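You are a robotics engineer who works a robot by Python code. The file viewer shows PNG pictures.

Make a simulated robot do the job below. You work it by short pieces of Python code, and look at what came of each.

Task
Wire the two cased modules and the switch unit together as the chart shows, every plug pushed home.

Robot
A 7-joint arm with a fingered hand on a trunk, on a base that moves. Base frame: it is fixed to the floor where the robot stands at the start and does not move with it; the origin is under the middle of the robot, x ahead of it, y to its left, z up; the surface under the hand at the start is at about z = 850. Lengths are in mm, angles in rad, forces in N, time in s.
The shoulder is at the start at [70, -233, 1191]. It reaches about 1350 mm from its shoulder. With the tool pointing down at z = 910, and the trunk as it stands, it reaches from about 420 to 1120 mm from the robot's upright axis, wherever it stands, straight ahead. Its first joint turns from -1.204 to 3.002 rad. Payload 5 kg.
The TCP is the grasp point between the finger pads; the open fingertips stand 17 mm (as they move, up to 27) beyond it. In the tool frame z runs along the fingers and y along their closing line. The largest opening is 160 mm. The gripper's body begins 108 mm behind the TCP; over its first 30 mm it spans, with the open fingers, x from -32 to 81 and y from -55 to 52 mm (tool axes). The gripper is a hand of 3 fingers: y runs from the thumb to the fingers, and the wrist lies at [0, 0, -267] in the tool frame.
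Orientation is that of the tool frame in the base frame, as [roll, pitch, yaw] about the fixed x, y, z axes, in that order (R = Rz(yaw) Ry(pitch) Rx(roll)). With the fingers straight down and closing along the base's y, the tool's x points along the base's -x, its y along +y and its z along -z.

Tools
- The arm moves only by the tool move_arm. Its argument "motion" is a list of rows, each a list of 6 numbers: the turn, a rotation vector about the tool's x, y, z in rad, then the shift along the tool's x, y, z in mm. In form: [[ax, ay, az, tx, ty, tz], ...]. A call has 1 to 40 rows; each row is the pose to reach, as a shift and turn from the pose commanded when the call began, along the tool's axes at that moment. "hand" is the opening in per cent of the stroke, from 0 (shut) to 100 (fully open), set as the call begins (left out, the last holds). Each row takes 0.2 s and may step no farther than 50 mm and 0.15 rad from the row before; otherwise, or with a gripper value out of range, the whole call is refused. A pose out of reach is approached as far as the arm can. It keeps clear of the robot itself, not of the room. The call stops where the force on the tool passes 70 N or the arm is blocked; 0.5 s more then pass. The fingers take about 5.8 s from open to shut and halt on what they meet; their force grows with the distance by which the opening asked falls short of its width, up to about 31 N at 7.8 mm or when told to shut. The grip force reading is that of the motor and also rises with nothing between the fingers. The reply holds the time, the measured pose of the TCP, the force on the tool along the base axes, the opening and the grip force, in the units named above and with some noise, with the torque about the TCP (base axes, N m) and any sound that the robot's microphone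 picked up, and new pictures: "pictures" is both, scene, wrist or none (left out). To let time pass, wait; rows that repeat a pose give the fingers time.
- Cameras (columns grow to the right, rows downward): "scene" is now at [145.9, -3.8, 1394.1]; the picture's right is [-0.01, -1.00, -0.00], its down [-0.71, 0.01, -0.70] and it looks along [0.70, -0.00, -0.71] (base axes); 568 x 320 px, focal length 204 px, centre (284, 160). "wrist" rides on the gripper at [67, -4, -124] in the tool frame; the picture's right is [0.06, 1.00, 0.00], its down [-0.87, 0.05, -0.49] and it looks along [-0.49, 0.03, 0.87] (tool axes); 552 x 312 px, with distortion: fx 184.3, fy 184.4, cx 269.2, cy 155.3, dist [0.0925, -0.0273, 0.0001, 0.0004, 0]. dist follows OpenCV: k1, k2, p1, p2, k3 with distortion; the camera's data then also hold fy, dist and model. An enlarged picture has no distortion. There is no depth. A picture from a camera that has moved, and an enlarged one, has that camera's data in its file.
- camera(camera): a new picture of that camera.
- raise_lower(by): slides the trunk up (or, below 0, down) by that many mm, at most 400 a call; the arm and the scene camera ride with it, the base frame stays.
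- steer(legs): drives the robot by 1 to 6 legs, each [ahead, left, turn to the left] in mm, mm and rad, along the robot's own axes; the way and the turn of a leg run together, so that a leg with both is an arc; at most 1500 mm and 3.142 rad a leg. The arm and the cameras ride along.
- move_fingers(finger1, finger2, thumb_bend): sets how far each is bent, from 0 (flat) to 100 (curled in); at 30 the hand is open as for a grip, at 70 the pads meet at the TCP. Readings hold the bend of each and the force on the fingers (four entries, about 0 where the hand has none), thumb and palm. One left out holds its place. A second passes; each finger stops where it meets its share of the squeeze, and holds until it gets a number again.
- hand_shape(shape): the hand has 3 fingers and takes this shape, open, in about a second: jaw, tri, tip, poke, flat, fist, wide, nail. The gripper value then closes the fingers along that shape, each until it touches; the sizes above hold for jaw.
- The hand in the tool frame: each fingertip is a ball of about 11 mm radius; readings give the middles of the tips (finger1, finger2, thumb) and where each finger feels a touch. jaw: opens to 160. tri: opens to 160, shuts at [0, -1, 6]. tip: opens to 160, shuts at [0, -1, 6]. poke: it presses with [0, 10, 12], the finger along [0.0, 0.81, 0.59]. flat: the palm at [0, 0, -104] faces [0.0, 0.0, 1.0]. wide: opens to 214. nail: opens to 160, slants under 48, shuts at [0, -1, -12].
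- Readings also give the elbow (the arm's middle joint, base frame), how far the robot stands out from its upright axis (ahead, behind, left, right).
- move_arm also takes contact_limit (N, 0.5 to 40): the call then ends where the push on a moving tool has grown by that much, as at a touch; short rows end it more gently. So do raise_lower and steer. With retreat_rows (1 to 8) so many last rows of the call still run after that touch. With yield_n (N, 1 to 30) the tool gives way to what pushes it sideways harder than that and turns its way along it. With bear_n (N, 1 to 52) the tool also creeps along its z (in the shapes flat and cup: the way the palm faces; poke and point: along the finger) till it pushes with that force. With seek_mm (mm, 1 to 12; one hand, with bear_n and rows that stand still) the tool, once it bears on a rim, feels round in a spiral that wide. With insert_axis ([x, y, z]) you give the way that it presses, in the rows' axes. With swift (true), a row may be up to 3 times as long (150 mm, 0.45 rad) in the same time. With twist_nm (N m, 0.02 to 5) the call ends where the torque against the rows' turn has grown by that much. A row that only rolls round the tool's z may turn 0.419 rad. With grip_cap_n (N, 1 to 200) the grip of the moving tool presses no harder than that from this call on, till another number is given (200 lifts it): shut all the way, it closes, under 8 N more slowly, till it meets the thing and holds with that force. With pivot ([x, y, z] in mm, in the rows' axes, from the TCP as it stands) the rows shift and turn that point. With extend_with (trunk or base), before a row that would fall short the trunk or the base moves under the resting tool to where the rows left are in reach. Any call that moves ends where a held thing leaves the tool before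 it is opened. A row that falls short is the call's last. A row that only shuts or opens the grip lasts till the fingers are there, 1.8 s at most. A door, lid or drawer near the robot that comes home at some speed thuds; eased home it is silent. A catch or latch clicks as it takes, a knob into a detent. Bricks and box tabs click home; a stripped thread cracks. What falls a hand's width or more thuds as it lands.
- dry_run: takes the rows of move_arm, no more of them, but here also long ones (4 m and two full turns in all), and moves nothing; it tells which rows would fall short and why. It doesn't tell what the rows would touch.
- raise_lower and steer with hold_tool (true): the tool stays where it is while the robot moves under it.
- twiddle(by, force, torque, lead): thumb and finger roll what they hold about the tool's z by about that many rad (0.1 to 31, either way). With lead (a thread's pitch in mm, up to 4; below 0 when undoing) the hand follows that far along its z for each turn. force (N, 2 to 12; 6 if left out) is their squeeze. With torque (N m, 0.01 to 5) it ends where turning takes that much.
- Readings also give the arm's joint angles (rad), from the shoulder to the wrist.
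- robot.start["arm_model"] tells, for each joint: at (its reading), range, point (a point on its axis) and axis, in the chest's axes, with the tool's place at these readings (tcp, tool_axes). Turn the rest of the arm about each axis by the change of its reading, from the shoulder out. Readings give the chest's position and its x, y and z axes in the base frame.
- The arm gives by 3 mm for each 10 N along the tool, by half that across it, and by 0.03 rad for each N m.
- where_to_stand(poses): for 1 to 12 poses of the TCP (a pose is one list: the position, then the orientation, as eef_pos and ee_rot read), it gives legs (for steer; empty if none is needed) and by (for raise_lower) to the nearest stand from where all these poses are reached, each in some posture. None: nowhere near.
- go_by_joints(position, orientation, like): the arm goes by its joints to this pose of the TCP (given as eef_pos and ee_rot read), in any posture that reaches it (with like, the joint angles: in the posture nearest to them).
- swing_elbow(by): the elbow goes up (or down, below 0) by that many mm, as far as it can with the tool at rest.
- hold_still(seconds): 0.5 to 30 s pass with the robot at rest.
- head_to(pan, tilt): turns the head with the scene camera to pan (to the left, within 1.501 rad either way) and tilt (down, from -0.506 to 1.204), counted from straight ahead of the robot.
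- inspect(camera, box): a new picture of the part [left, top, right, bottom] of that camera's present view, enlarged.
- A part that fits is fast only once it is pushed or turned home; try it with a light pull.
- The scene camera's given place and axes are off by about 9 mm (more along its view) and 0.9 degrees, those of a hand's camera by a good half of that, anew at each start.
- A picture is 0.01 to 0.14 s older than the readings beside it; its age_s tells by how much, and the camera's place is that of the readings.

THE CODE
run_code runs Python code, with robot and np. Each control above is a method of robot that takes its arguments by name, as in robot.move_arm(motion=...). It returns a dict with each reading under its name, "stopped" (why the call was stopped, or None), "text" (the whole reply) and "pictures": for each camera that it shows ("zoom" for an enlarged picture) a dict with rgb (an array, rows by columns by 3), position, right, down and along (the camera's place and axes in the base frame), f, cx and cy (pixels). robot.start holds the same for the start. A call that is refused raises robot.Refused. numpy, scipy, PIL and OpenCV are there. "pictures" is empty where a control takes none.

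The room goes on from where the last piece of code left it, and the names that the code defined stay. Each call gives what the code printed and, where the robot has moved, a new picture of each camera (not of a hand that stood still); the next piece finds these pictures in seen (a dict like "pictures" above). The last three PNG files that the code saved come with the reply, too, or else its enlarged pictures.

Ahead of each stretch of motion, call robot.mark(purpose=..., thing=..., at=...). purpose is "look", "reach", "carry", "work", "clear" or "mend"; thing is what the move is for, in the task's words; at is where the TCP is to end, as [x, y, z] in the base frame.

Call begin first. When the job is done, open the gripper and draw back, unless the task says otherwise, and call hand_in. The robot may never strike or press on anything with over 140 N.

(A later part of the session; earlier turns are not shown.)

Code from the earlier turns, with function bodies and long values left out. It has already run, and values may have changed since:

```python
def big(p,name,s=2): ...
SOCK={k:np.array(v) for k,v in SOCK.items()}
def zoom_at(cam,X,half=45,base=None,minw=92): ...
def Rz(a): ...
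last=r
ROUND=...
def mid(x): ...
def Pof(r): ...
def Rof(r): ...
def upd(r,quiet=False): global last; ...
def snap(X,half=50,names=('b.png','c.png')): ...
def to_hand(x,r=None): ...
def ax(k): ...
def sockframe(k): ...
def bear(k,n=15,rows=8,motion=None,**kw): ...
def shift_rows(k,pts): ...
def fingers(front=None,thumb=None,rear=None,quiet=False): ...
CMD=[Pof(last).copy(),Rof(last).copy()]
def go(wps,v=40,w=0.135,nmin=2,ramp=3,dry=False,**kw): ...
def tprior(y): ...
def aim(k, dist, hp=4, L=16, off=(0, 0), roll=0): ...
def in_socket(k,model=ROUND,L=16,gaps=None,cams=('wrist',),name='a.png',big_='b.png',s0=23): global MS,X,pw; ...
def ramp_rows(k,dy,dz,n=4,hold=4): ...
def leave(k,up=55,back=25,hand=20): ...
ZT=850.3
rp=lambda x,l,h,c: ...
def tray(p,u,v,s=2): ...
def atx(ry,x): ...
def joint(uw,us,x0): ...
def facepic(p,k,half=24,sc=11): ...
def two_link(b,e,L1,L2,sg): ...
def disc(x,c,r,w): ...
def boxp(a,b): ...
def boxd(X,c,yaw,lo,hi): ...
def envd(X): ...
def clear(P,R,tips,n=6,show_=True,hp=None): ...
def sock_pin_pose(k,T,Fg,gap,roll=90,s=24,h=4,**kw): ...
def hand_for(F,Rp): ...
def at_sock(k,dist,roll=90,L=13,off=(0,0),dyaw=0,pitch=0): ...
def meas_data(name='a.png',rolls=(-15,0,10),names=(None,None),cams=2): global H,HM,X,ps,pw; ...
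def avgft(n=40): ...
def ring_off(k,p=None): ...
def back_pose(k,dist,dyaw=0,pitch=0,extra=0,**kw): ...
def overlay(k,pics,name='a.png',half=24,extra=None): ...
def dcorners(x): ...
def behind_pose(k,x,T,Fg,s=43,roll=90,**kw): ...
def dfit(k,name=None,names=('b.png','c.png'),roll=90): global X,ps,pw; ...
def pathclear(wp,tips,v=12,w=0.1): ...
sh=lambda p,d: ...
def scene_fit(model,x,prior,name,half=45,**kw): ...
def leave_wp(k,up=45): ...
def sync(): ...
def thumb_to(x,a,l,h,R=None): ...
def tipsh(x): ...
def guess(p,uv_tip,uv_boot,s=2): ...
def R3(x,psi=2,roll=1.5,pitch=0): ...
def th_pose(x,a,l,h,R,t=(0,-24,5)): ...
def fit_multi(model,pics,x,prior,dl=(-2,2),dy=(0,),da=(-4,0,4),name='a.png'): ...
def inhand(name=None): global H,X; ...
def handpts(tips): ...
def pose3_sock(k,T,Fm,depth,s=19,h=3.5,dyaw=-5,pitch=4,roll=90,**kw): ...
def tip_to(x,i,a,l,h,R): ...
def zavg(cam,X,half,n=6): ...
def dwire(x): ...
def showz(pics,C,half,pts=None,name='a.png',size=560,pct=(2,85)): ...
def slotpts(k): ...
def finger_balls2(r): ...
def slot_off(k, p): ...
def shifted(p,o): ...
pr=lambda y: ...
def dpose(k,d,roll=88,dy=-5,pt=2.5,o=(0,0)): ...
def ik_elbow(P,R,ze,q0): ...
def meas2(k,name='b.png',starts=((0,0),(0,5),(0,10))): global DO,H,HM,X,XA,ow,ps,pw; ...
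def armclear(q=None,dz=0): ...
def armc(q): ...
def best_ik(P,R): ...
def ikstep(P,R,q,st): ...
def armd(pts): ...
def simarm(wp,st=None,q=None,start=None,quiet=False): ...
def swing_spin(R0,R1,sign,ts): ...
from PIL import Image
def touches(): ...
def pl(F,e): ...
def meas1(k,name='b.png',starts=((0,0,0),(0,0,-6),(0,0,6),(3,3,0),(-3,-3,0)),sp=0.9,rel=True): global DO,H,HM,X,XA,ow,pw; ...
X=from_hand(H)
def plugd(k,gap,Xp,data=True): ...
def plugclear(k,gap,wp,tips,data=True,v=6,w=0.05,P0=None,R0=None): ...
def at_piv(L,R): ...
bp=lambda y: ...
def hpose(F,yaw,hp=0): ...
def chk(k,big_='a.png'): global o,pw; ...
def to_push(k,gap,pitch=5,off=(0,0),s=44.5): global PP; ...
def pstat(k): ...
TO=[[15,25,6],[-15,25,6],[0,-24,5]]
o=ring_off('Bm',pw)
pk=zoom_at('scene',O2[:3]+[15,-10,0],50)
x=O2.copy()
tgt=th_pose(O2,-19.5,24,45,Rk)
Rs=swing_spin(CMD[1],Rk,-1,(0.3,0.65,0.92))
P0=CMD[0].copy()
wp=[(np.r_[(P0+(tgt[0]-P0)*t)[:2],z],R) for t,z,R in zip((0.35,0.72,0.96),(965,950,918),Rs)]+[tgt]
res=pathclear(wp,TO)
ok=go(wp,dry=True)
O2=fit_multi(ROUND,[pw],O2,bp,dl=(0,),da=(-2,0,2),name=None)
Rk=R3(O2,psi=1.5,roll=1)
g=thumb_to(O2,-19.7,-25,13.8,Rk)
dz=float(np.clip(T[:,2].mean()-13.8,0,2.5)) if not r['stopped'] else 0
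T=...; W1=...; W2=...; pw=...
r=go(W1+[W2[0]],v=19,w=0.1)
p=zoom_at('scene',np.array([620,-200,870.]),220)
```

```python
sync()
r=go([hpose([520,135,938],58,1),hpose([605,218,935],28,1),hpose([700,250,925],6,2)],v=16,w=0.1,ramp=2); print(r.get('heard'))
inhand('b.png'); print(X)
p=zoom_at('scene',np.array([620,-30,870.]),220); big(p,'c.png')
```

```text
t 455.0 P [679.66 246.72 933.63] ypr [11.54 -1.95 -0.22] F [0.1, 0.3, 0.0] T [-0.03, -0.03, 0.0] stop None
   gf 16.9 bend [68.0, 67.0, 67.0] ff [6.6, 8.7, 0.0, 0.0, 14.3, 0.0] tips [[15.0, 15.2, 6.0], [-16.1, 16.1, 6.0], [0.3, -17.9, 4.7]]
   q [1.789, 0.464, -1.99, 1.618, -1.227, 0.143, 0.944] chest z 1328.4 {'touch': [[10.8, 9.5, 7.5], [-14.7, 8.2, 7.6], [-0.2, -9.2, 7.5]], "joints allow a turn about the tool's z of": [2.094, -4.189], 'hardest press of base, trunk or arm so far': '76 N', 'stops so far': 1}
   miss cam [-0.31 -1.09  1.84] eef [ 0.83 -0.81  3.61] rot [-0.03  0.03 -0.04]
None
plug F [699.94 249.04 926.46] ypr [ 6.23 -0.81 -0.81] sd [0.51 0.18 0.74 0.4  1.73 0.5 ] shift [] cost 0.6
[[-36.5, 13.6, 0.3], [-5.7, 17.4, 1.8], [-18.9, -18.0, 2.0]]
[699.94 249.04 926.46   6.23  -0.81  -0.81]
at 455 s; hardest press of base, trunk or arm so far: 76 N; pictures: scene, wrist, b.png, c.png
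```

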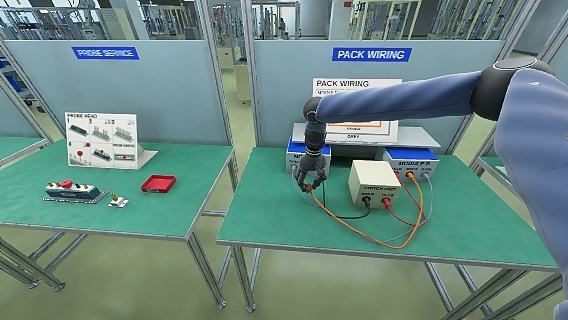

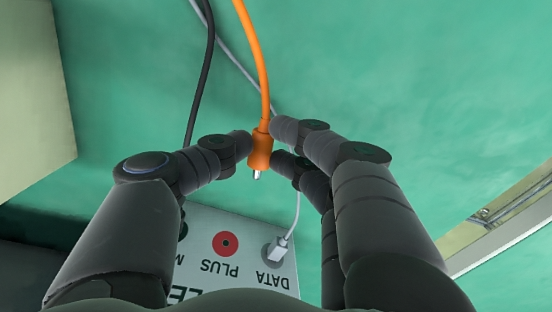

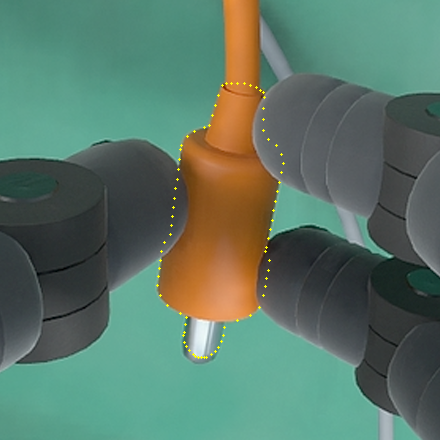

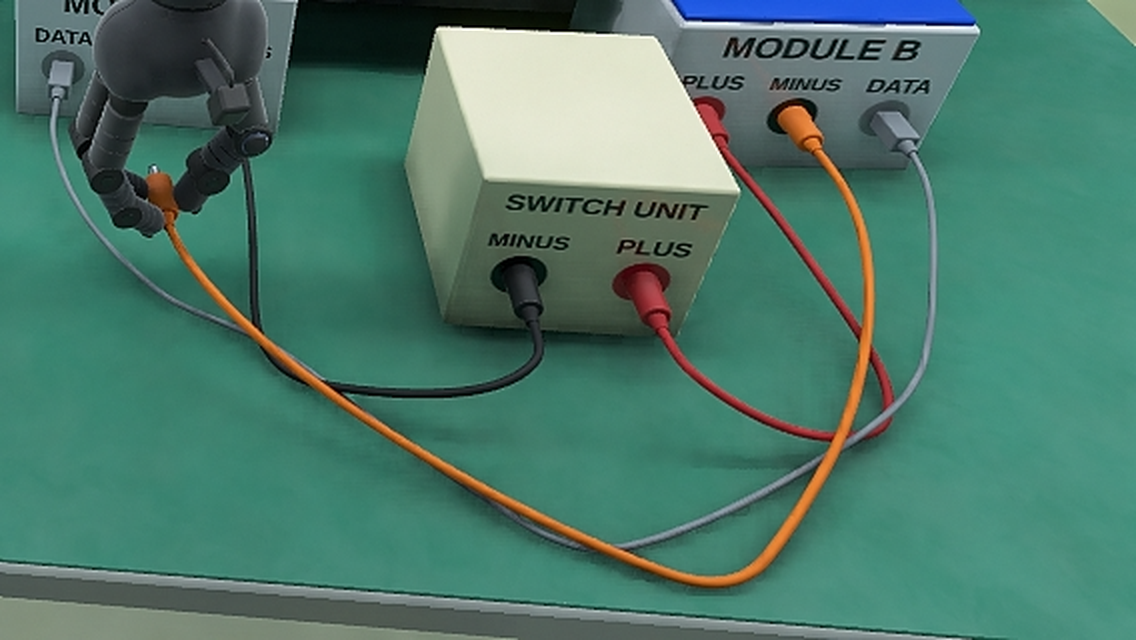

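```python
sync()
r=go([hpose([770,251,912],-5,2),aim('Ap',10,hp=2,off=(-1,0))],v=14,w=0.1,ramp=3); print(r.get('heard'))
chk('Ap')
p=zoom_at('scene',np.array([620,-30,870.]),220); big(p,'c.png')
```

```text
t 457.9 P [809.73 247.83 910.87] ypr [-2.93 -2.06 -0.01] F [-0.7, -0.5, -0.3] T [0.0, 0.03, 0.03] stop None
   gf 17.3 bend [68.0, 67.0, 67.0] ff [6.7, 8.4, 0.2, 0.1, 14.4, 0.1] tips [[15.0, 15.2, 6.0], [-16.1, 16.1, 6.0], [0.3, -17.9, 4.7]]
   q [1.721, 0.305, -2.019, 1.178, -1.222, 0.248, 0.946] chest z 1329.1 {'touch': [[10.3, 9.9, 7.1], [-14.9, 9.1, 7.4], [-0.4, -8.8, 6.8]], "joints allow a turn about the tool's z of": [2.094, -4.189], 'hardest press of base, trunk or arm so far': '76 N', 'stops so far': 1}
   miss cam [ 0.06  2.23 -1.48] eef [-0.57  0.2  -1.25] rot [ 0.17 -0.08 -0.02]
None
plug F [829.87 244.72 904.11] ypr [-8.16 -0.11 -0.59] sd [0.53 0.17 0.77 0.42 1.7  0.5 ] shift [] cost 1.0
[[-36.5, 14.0, 0.3], [-5.6, 17.7, 1.5], [-18.9, -17.6, 1.8]]
  ring q 0.93 R 18.26 [ 0.  -0.4 -1.7] wrist
  tip [-10.3    1.32   0.79] face [-26.3    1.3    0.82] dyaw 0.1 pitch -0.1 roll -0.6
at 458 s; hardest press of base, trunk or arm so far: 76 N; pictures: scene, wrist, b.png, a.png, c.png
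```

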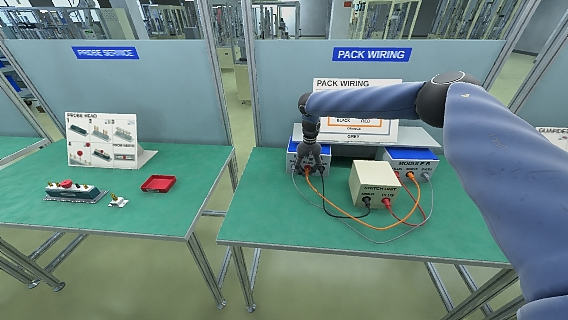

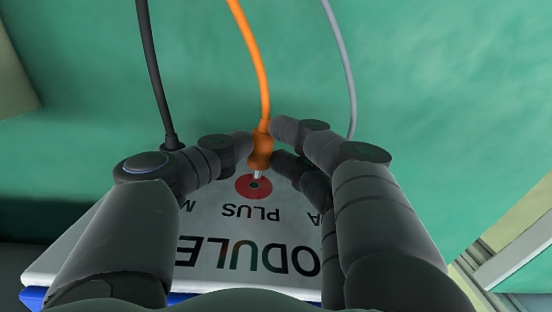

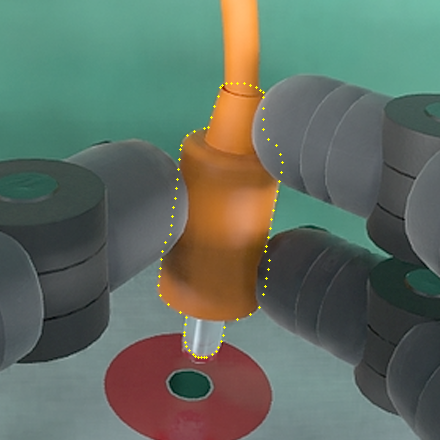

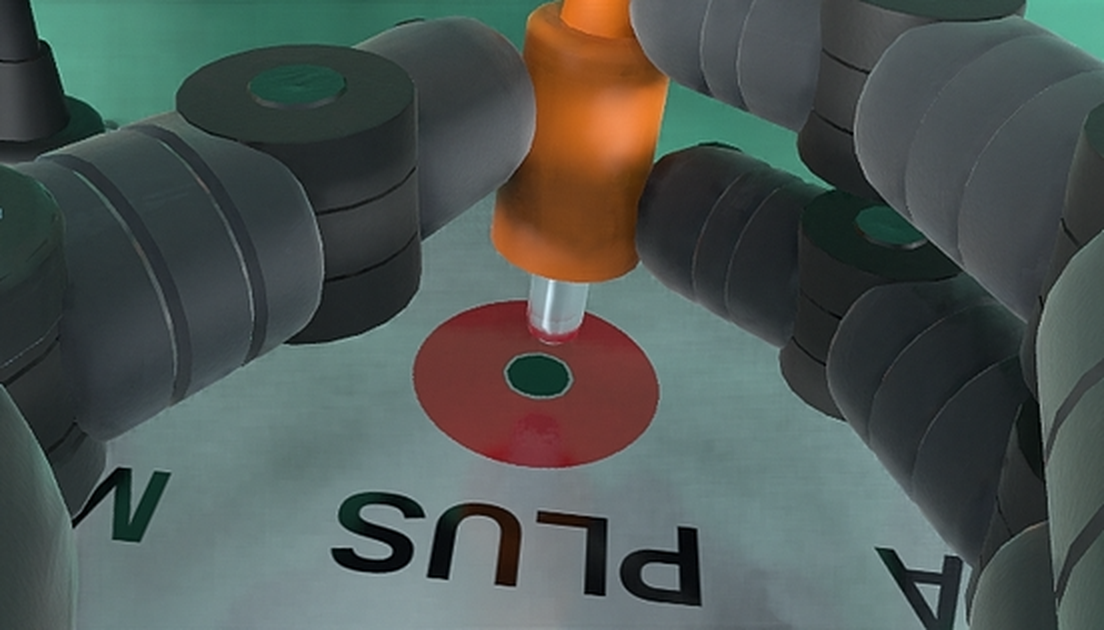

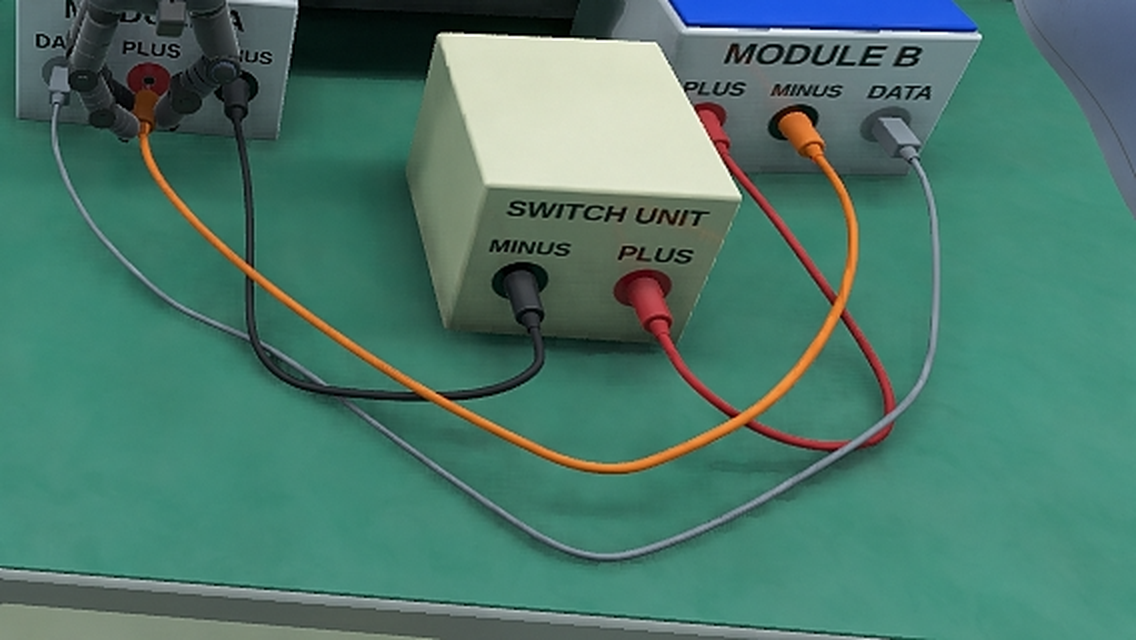

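```python
sync(); SF=sockframe('Ap')
tg=aim('Ap',2.5,hp=2.3,off=(o[1],o[2]+0.5))
robot.mark(purpose='work',thing='orange plug into module A',at=[float(v) for v in aim('Ap',-8,hp=2)[0]])
r=go([tg],v=3,ramp=1,contact_limit=4)
chk('Ap'); clear(*aim('Ap',-8,hp=2.3),last['fingertips'])
```

```text
t 459.4 P [817.12 243.95 911.9 ] ypr [-2.96 -2.03 -0.45] F [0.0, -0.5, 0.5] T [0.02, 0.04, -0.01] stop None
   gf 17.0 bend [68.0, 67.0, 67.0] ff [6.7, 8.5, 0.1, 0.1, 14.5, 0.1] tips [[15.0, 15.2, 6.0], [-16.1, 16.1, 6.0], [0.3, -17.9, 4.7]]
   q [1.719, 0.291, -2.028, 1.145, -1.227, 0.257, 0.927] chest z 1329.1 {'touch': [[10.1, 9.7, 6.8], [-14.9, 8.9, 6.6], [-0.7, -8.9, 7.5]], "joints allow a turn about the tool's z of": [2.094, -4.189], 'hardest press of base, trunk or arm so far': '76 N', 'stops so far': 1}
   miss cam [-0.12 -1.52  1.48] eef [ 1.16 -2.17  1.58] rot [-0.23  0.28  0.01]
plug F [837.2  241.29 905.83] ypr [-8.08  3.35 -1.03] sd [0.51 0.19 0.79 0.43 1.84 0.5 ] shift [] cost 1.1
[[-36.3, 13.6, 1.8], [-5.4, 17.2, 1.1], [-18.7, -18.1, 2.3]]
  ring q 0.87 R 18.31 [-0.   -1.64 -1.31] wrist
  tip [-2.58  0.23  3.1 ] face [-18.55   0.19   2.16] dyaw 0.1 pitch 3.3 roll -1.0
    [(3.5, 'f2j1', 'A'), (3.5, 'f2tip', 'A'), (4.5, 'f2j2', 'A'), (4.7, 'f2prox', 'A'), (6.7, 'f2nail', 'A'), (11.3, 'thj2', 'A')]
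at 459 s; hardest press of base, trunk or arm so far: 76 N; pictures: scene, wrist, b.png, a.png
```

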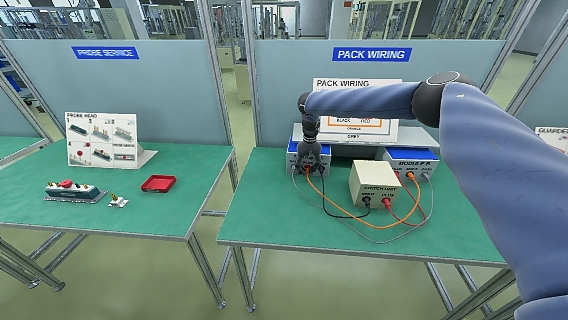

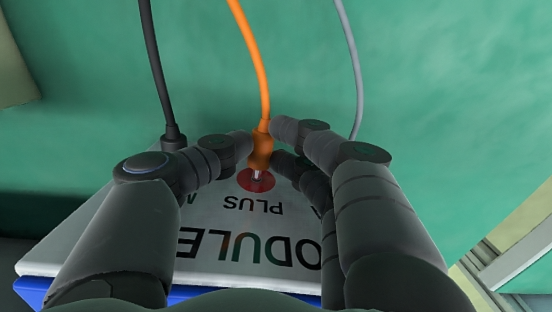

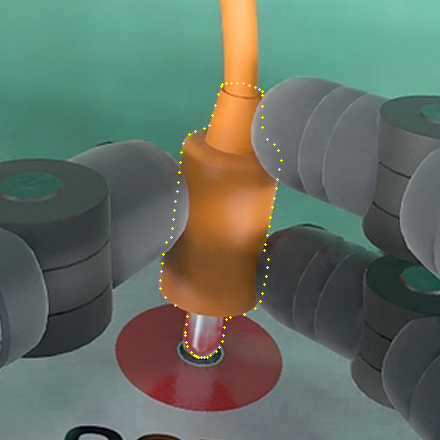

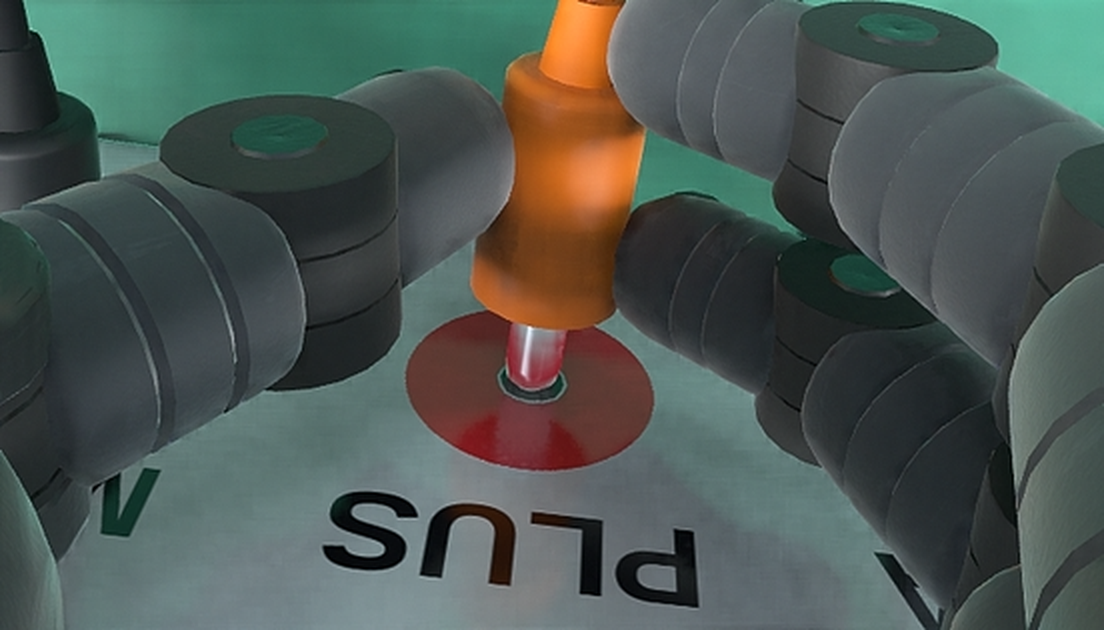

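```python
sync(); Pb=CMD[0].copy()
r=go([(CMD[0]+SF@np.array([1.5,-0.2,-1.2]),CMD[1]),(CMD[0]+SF@np.array([10.5,-0.2,-1.0]),CMD[1])],v=1.7,ramp=0,contact_limit=8)
d=SF.T@(Pof(last)-Pb); print(d)
if 5.5<d[0]<10.5:
    r=bear('Ap',12,motion=ramp_rows('Ap',0,0.5,n=2,hold=3)); sync()
chk('Ap'); clear(Pof(last),Rof(last),last['fingertips'])
```

```text
t 461.3 P [823.57 243.85 912.07] ypr [-2.79 -2.24 -0.45] F [-2.5, 1.3, 2.4] T [0.0, -0.01, 0.06] stop stopped in row 7: the force on the tool changed by as much as was asked; the commanded pose now lies on the row's line, as far along as the tool got
   gf 16.5 bend [68.0, 67.0, 67.0] ff [7.0, 9.7, 0.0, 0.0, 15.2, 0.0] tips [[15.0, 15.2, 6.0], [-16.1, 16.1, 6.0], [-0.4, -17.2, 3.5]]
   q [1.714, 0.283, -2.03, 1.121, -1.227, 0.262, 0.911] chest z 1329.1 {'touch': [[9.4, 9.8, 6.7], [-14.5, 9.2, 6.5], [-1.2, -9.5, 7.2]], "joints allow a turn about the tool's z of": [2.094, -4.189], 'hardest press of base, trunk or arm so far': '76 N', 'stops so far': 1, 'stopped in row 7': "the force on the tool changed by as much as was asked; the commanded pose now lies on the row's line, as far along as the tool got"}
   miss cam [-3.91  1.59  1.17] eef [-2.98  1.54 -0.2 ] rot [-0.01 -0.21  0.17]
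[6.41 0.82 0.17]
t 462.5 P [825.24 243.2  910.82] ypr [-2.76 -2.04 -0.41] F [-8.4, 2.3, 2.4] T [-0.01, 0.03, 0.08] stop None
   gf 16.7 bend [68.0, 67.0, 67.0] ff [9.4, 9.9, 0.1, 0.0, 14.8, 0.0] tips [[15.0, 15.2, 6.0], [-16.1, 16.1, 6.0], [-0.4, -17.2, 3.5]]
   q [1.712, 0.278, -2.032, 1.105, -1.229, 0.271, 0.899] chest z 1328.5 {'mean force': [-7.46, 2.48, 1.4], 'touch': [[8.9, 10.2, 7.8], [-14.9, 10.5, 7.0], [-0.8, -9.3, 7.3]], "joints allow a turn about the tool's z of": [2.269, -4.189], 'hardest press of base, trunk or arm so far': '76 N', 'stops so far': 1}
   moved [ 1.75 -0.41 -1.25]
plug F [845.   241.03 906.24] ypr [-7.58  8.39 -0.98] sd [0.51 0.2  0.95 0.42 2.57 0.5 ] shift [] cost 1.2
[[-35.8, 13.3, 3.4], [-5.1, 16.9, 0.1], [-17.5, -17.6, 3.5]]
  ring q 0.66 R 18.31 [ 0.   -0.8  -1.36] wrist
  tip [5.03 0.38 4.95] face [-10.8    0.2    2.61] dyaw 0.6 pitch 8.4 roll -1.0
    [(6.0, 'f2j1', 'A'), (6.0, 'f2tip', 'A'), (7.0, 'f2j2', 'A'), (7.2, 'f2prox', 'A'), (9.3, 'f2nail', 'A'), (12.4, 'thj2', 'A')]
at 463 s; hardest press of base, trunk or arm so far: 76 N; pictures: scene, wrist, b.png, a.png
```

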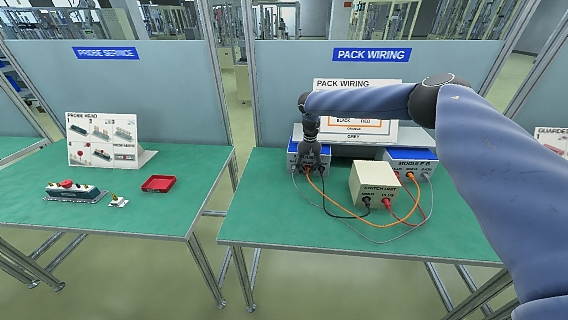

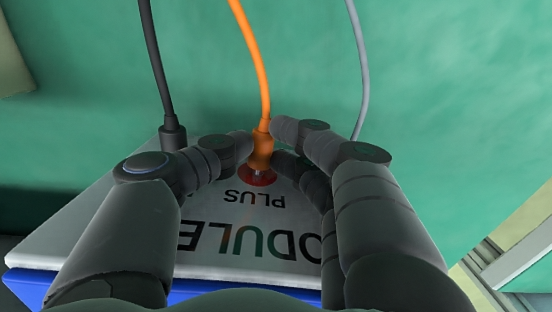

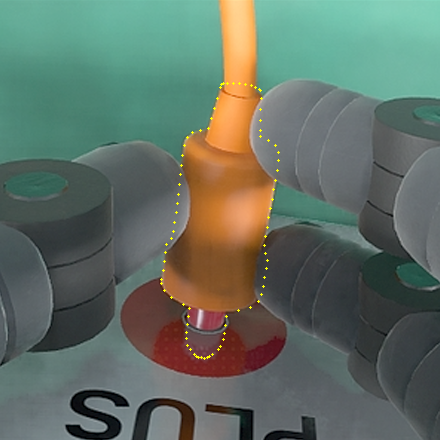

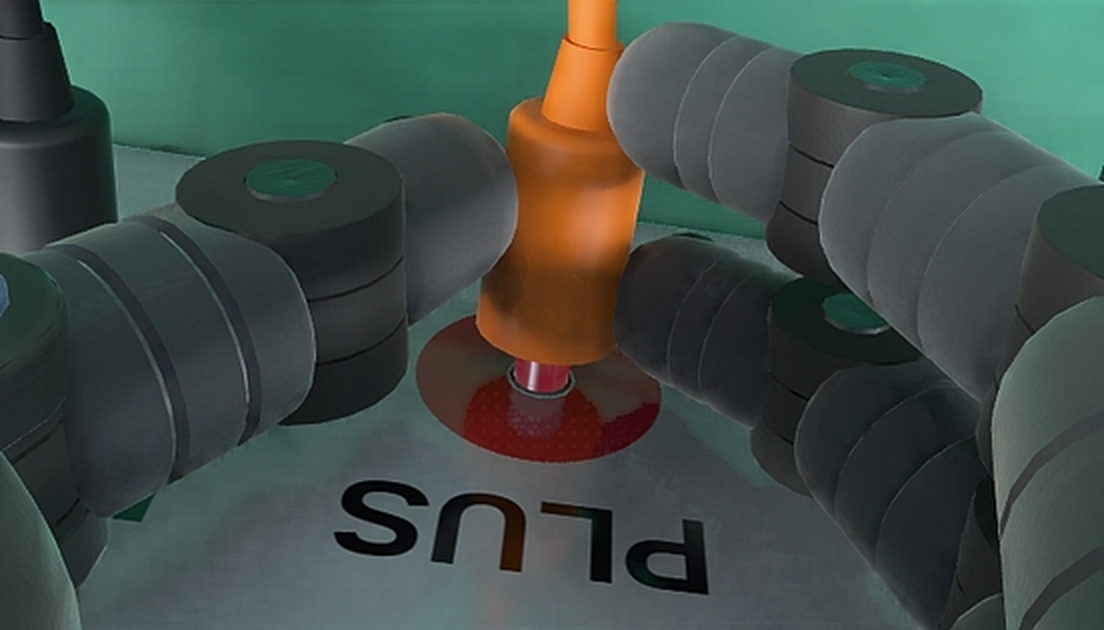

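```python
r=bear('Ap',13.5,motion=ramp_rows('Ap',0.8,1.7,n=2,hold=3)); sync()
pw=zoom_at('wrist',SOCK['Ap']-ax('Ap')*12,45); big(pw,'a.png'); clear(Pof(last),Rof(last),last['fingertips']); print(SF.T@np.array(last['mean force']))
```

```text
t 463.7 P [828.31 242.18 913.33] ypr [-2.75 -1.88 -0.47] F [-12.5, 0.9, 1.1] T [-0.03, 0.16, 0.04] stop None
   gf 16.9 bend [68.0, 67.0, 67.0] ff [10.8, 8.0, 0.0, 0.0, 15.6, 0.1] tips [[15.0, 15.2, 6.0], [-16.1, 16.1, 6.0], [-0.4, -17.2, 3.5]]
   q [1.712, 0.272, -2.033, 1.091, -1.234, 0.278, 0.892] chest z 1328.5 {'mean force': [-10.29, 1.07, 1.14], 'touch': [[10.4, 9.6, 6.9], [-14.7, 8.7, 8.5], [-0.6, -8.5, 6.6]], "joints allow a turn about the tool's z of": [2.269, -4.189], 'hardest press of base, trunk or arm so far': '76 N', 'stops so far': 1}
   moved [ 3.18 -0.57  2.51]
    [(2.8, 'f2j1', 'A'), (2.8, 'f2tip', 'A'), (3.7, 'f2j2', 'A'), (3.9, 'f2prox', 'A'), (6.2, 'f2nail', 'A'), (9.1, 'thj2', 'A')]
[-10.34  -0.41   1.14]
at 464 s; hardest press of base, trunk or arm so far: 76 N; pictures: scene, wrist, a.png
```

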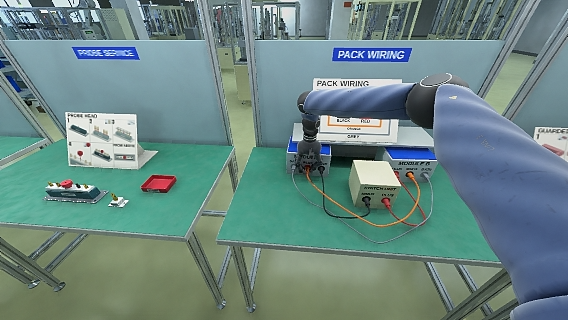

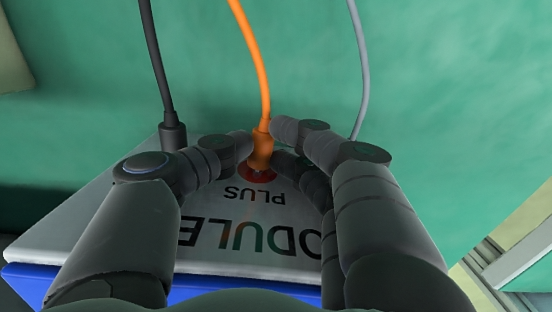

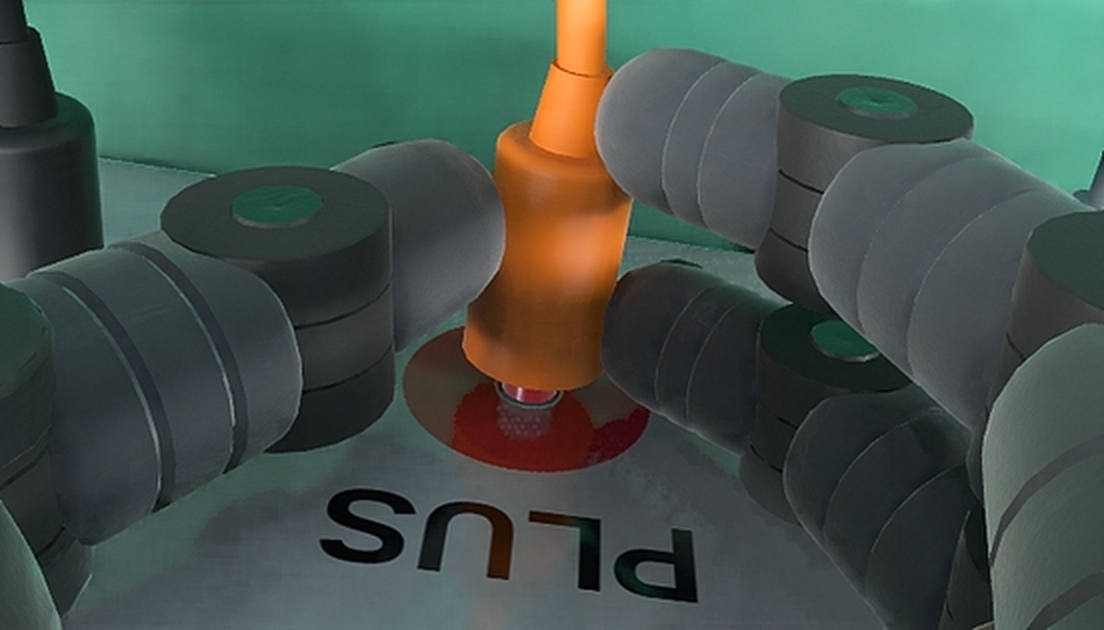

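```python
r=to_push('Ap',7.8,pitch=7,off=(-1.8,0),s=44)
in_socket('Ap',gaps=(6,8,10),name='b.png',big_='a.png'); o=ring_off('Ap',pw)
```

```text
t 466.8 P [794.81 244.6  905.98] ypr [19.53 -6.55 -3.19] F [0.2, 0.6, -0.1] T [0.01, -0.02, 0.01] stop None
   gf 0.1 bend [60.0, 60.0, 60.0] ff [0.0, 0.0, 0.0, 0.0, 0.1, 0.0] tips [[15.4, 29.7, 7.7], [-14.5, 30.3, 6.3], [-0.3, -31.7, 4.3]]
   q [1.756, 0.353, -2.061, 1.337, -1.134, 0.145, 0.667] chest z 1328.9 {"joints allow a turn about the tool's z of": [2.443, -3.84], 'hardest press of base, trunk or arm so far': '76 N', 'stops so far': 1}
  tip [ 8.39 -1.81 -0.38] face [-7.6  -2.25 -0.58] dyaw 1.6 pitch 0.7 roll -0.0
  score 2.89 pinch in socket [-53.49  -1.41  -3.38] in plug [-45.87   2.1   -2.24] rear [-79.19  19.44  -8.49] F [ 0.11  0.62 -0.1 ]
  ring q 0.77 R 18.06 [-0.   -1.91 -0.67] wrist
at 467 s; hardest press of base, trunk or arm so far: 76 N; pictures: scene, wrist, a.png, b.png
```

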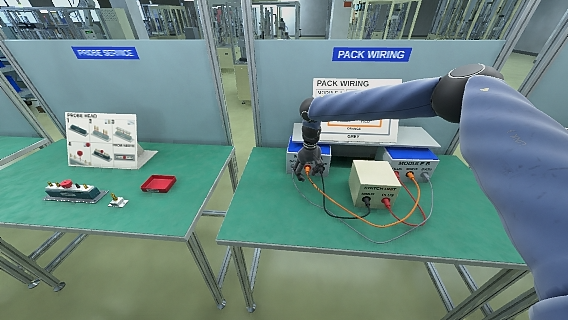

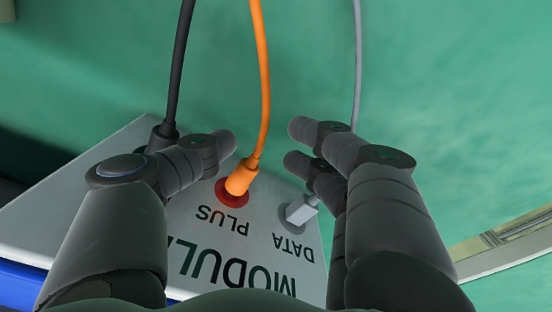

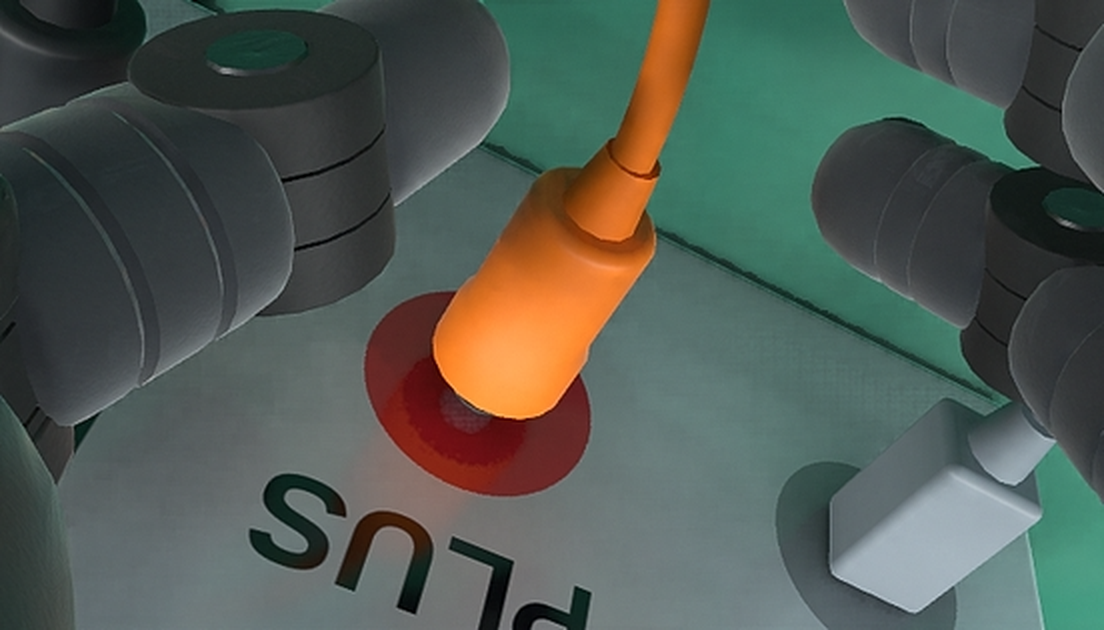

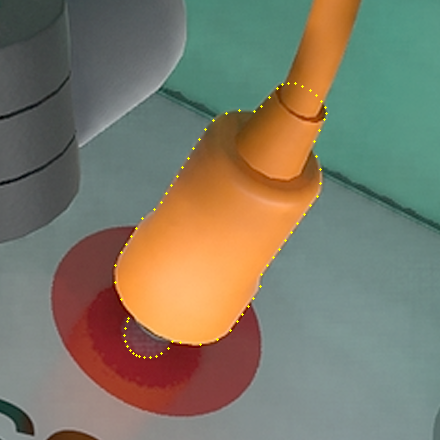

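```python
robot.mark(purpose='work',thing='orange plug into module A',at=[float(v) for v in Pof(last)+ax('Ap')*16+[0,0,3]])
r=go([(CMD[0]+SF@np.array([1.0,0,3.0]),CMD[1])],v=2,ramp=0); pstat('Ap')
r=fingers(front=70.5,thumb=70.6,rear=58); pstat('Ap')
r=bear('Ap',18,motion=shift_rows('Ap',[(-0.1,0.3),(-0.2,0.6),(-0.3,0.8),(-0.3,1.0),(-0.3,1.1),(-0.3,1.2),(-0.3,1.2),(-0.3,1.2),(-0.3,1.2)])); sync(); pstat('Ap')
in_socket('Ap',gaps=(0,2,4,6),name=None,big_='a.png'); o=ring_off('Ap',pw)
```

```text
t 467.6 P [795.8  243.88 910.9 ] ypr [19.54 -6.56 -3.31] F [0.6, -0.4, -0.2] T [0.0, 0.03, 0.01] stop None
   gf 0.1 bend [60.0, 60.0, 60.0] ff [0.0, 0.0, 0.0, 0.1, 0.1, 0.0] tips [[15.4, 29.7, 7.7], [-14.5, 30.3, 6.3], [-0.3, -31.7, 4.3]]
   q [1.758, 0.353, -2.061, 1.335, -1.136, 0.148, 0.663] chest z 1328.9 {"joints allow a turn about the tool's z of": [2.443, -3.84], 'hardest press of base, trunk or arm so far': '76 N', 'stops so far': 1}
   miss cam [ 0.   -0.58  1.92] eef [-0.5  -0.06  2.12] rot [-0.11 -0.05 -0.  ]
  finger [-60.3  28.8  -0.4] thumb [-44.5 -32.8   3.5] mid [-52.4  -2.    1.5] F [ 0.7 -0.3 -0.2] None
t 468.6 P [795.93 243.61 910.9 ] ypr [19.52 -6.56 -3.33] F [0.3, -0.5, 0.2] T [0.0, 0.02, -0.03] stop None
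   gf 0.0 bend [57.0, 70.0, 70.0] ff [0.0, 0.2, 0.1, 0.1, 0.2, 0.0] tips [[15.0, 35.9, 6.5], [-15.4, 11.3, 6.6], [-0.6, -13.0, 5.8]]
   q [1.758, 0.353, -2.061, 1.335, -1.136, 0.147, 0.663] chest z 1328.9 {'mean force': [0.65, -0.35, -0.02], 'hardest press of base, trunk or arm so far': '76 N', 'stops so far': 1}
  finger [-50.5  12.1   0.5] thumb [-52.5 -16.3   1. ] mid [-51.5  -2.1   0.7] F [ 0.4 -0.5  0.2] None
t 470.8 P [805.83 243.2  911.11] ypr [19.74 -6.22 -3.12] F [-16.1, 1.8, 3.0] T [-0.01, 0.1, 0.02] stop None
   gf 8.5 bend [57.0, 69.0, 70.0] ff [0.0, 7.8, 0.1, 0.0, 9.8, 0.0] tips [[15.0, 35.9, 6.5], [-15.1, 11.9, 6.8], [-0.6, -13.0, 5.8]]
   q [1.751, 0.337, -2.063, 1.285, -1.14, 0.173, 0.63] chest z 1327.5 {'mean force': [-15.57, 1.43, 2.0], 'touch': [None, [-18.0, 4.0, 8.8], [-9.0, -11.2, 7.7]], "joints allow a turn about the tool's z of": [2.443, -3.84], 'hardest press of base, trunk or arm so far': '76 N', 'stops so far': 1}
   moved [9.86 1.01 0.21]
  finger [-41.3  13.5   0.4] thumb [-42.6 -15.2   1.1] mid [-42.   -0.9   0.8] F [-16.2  -0.5   3. ] None
  tip [11.98 -1.44  0.07] face [-4.   -1.36 -0.66] dyaw -0.3 pitch 2.6 roll -0.0
  score 2.67 pinch in socket [-41.96  -0.85   0.76] in plug [-37.86   0.33   3.15] rear [-75.05  21.76   0.19] F [-15.61  -0.81   2.  ]
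  ring q 0.56 R 17.41 [ 0.   -1.39  1.23] wrist
at 471 s; hardest press of base, trunk or arm so far: 76 N; pictures: scene, wrist, a.png
```

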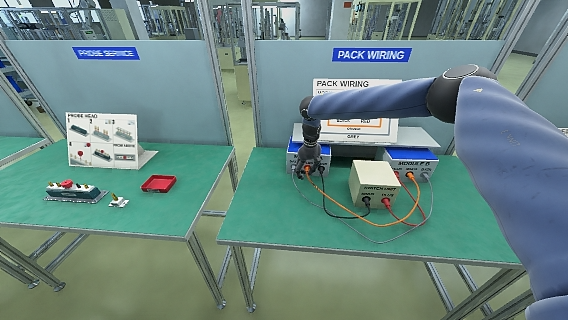

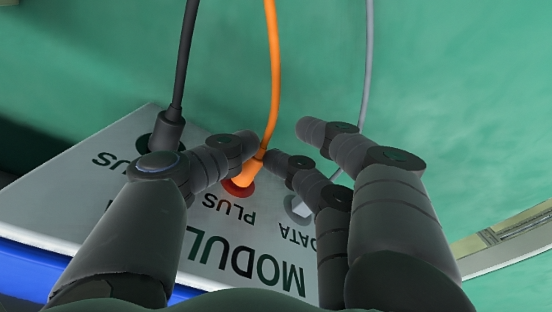

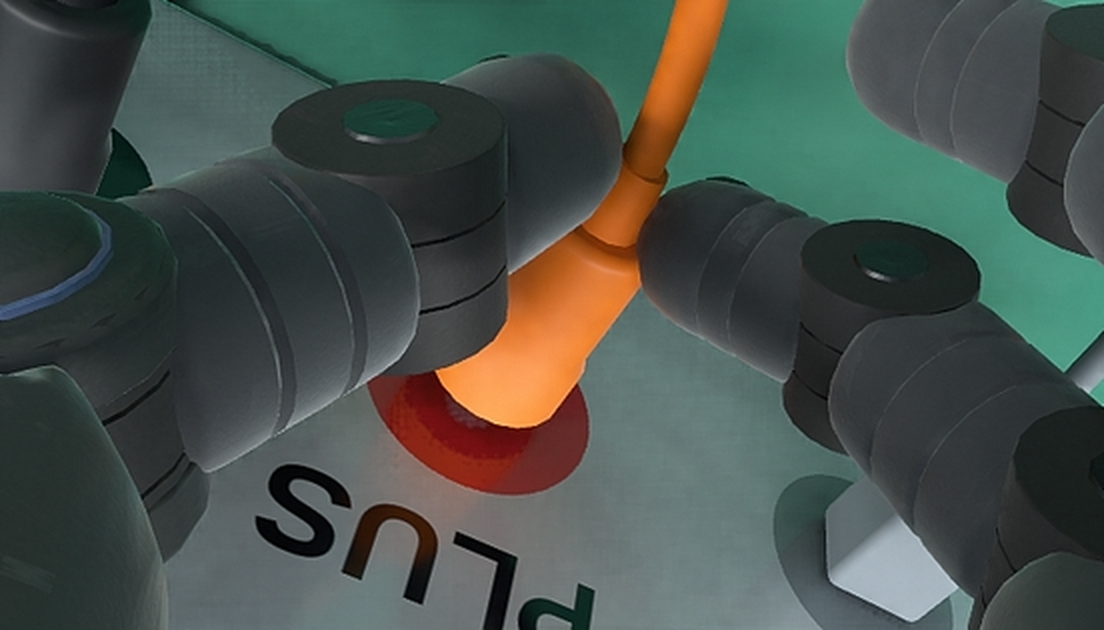

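```python
r=bear('Ap',18.5,motion=shift_rows('Ap',[(-0.3,0.6),(-0.5,1.1),(-0.7,1.6),(-0.8,1.9),(-0.8,2.1),(-0.8,2.1)])); sync(); pstat('Ap')
in_socket('Ap',gaps=(0,2,4,6),name=None,big_='a.png'); o=ring_off('Ap',pw)
```

```text
t 472.3 P [808.74 242.11 913.07] ypr [19.69 -6.12 -2.96] F [-13.3, 2.9, 0.6] T [0.02, 0.07, 0.03] stop None
   gf 7.4 bend [57.0, 70.0, 70.0] ff [0.1, 7.2, 0.1, 0.1, 7.4, 0.1] tips [[15.0, 35.9, 6.5], [-14.7, 10.8, 7.1], [-0.4, -14.0, 6.9]]
   q [1.752, 0.335, -2.063, 1.278, -1.141, 0.176, 0.625] chest z 1327.3 {'touch': [None, [-17.8, 4.5, 8.6], [-9.3, -12.1, 9.4]], "joints allow a turn about the tool's z of": [2.443, -3.84], 'heard': 'snap', 'hardest press of base, trunk or arm so far': '76 N', 'stops so far': 1}
   moved [ 3.03 -0.67  1.95]
  finger [-38.1  11.7   2. ] thumb [-39.2 -16.9   2. ] mid [-38.6  -2.6   2. ] F [-13.6   1.    0.6] snap
  tip [15.38 -1.31 -0.75] face [-0.62 -1.81 -0.55] dyaw 1.8 pitch -0.7 roll -0.0
  score 2.49 pinch in socket [-38.64  -2.58   2.02] in plug [-38.05   0.41   2.11] rear [-74.5   24.25  -2.17] F [-13.58   0.97   0.6 ]
  ring q 0.61 R 16.99 [-0.   -0.8   1.63] wrist
at 472 s; hardest press of base, trunk or arm so far: 76 N; pictures: scene, wrist, a.png
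```

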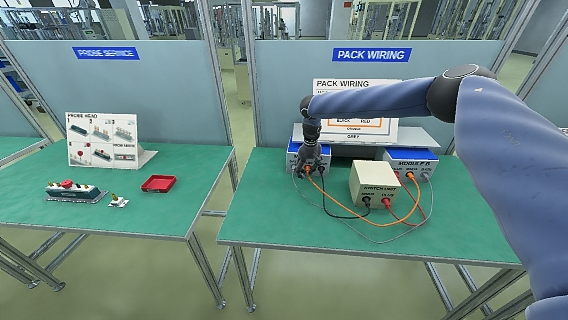

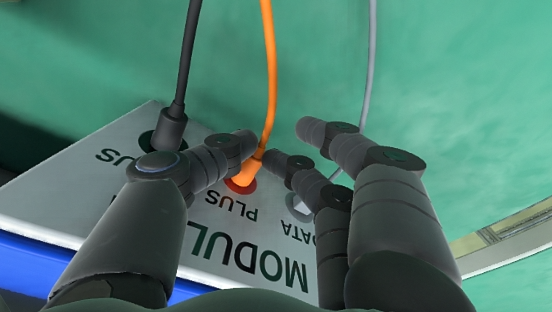

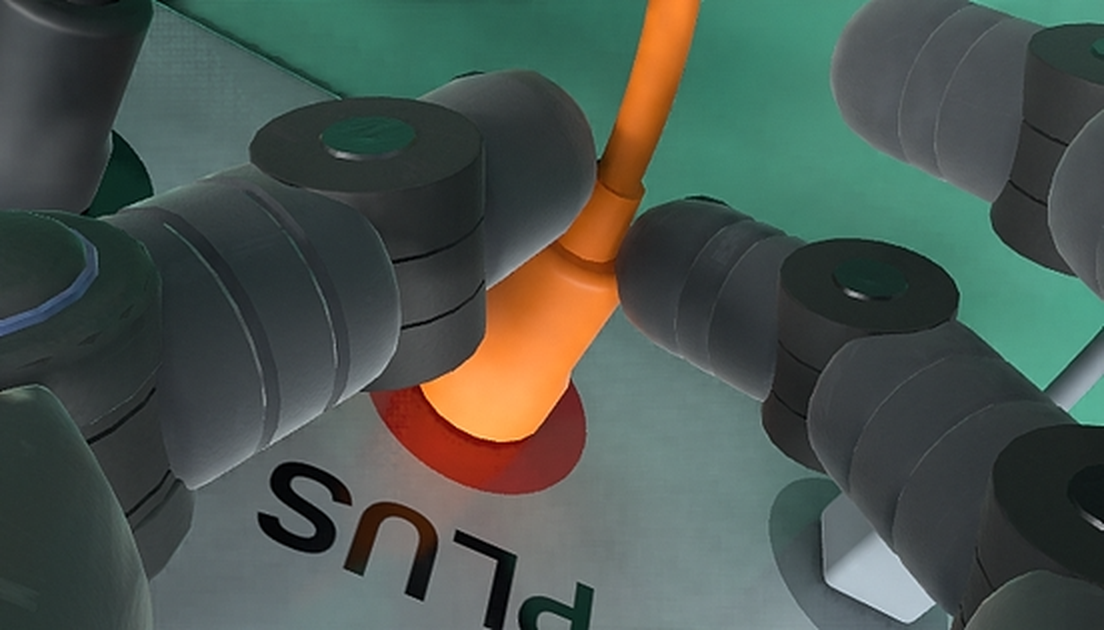

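```python
r=leave('Ap',up=60,back=30,hand=30); print(r.get('heard'))
V=[]
for k in ('Ad','Ap','Am'):
    p=zavg('wrist',SOCK[k]-ax(k)*10,40,n=3); V.append((k,p))
ims=[]
for k,p in V:
    showz([p],SOCK[k]-ax(k)*10,36,None,'t.png',480,pct=(1,99)); ims.append(np.array(Image.open('t.png')))
Image.fromarray(np.hstack(ims)).save('a.png')
ims=[]
for k in ('Sm','Sp','Bp','Bm','Bd','Am'):
    p=zavg('scene',SOCK[k]-ax(k)*10,40,n=4); showz([p],SOCK[k]-ax(k)*10,36,None,'t.png',440,pct=(1,99)); ims.append(np.array(Image.open('t.png')))
import os; os.remove('t.png')
Image.fromarray(np.vstack([np.hstack(ims[:3]),np.hstack(ims[3:])])).save('b.png')
```

```text
t 474.4 P [776.   246.99 972.28] ypr [19.47 -6.55 -3.15] F [0.9, 0.4, 0.4] T [0.0, 0.01, -0.01] stop None
   gf 0.1 bend [58.0, 58.0, 57.0] ff [0.1, 0.0, 0.1, 0.0, 0.1, 0.0] tips [[14.8, 35.1, 6.8], [-15.0, 33.9, 6.9], [0.2, -36.1, 4.8]]
   q [1.833, 0.384, -2.032, 1.417, -1.196, 0.171, 0.702] chest z 1328.5 {"joints allow a turn about the tool's z of": [2.443, -3.84], 'hardest press of base, trunk or arm so far': '76 N', 'stops so far': 1}
   miss cam [-3.05  0.6  -0.79] eef [-3.65 -0.39  0.43] rot [-0.04 -0.47 -0.25]
None
at 474 s; hardest press of base, trunk or arm so far: 76 N; pictures: scene, wrist, a.png, b.png
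```

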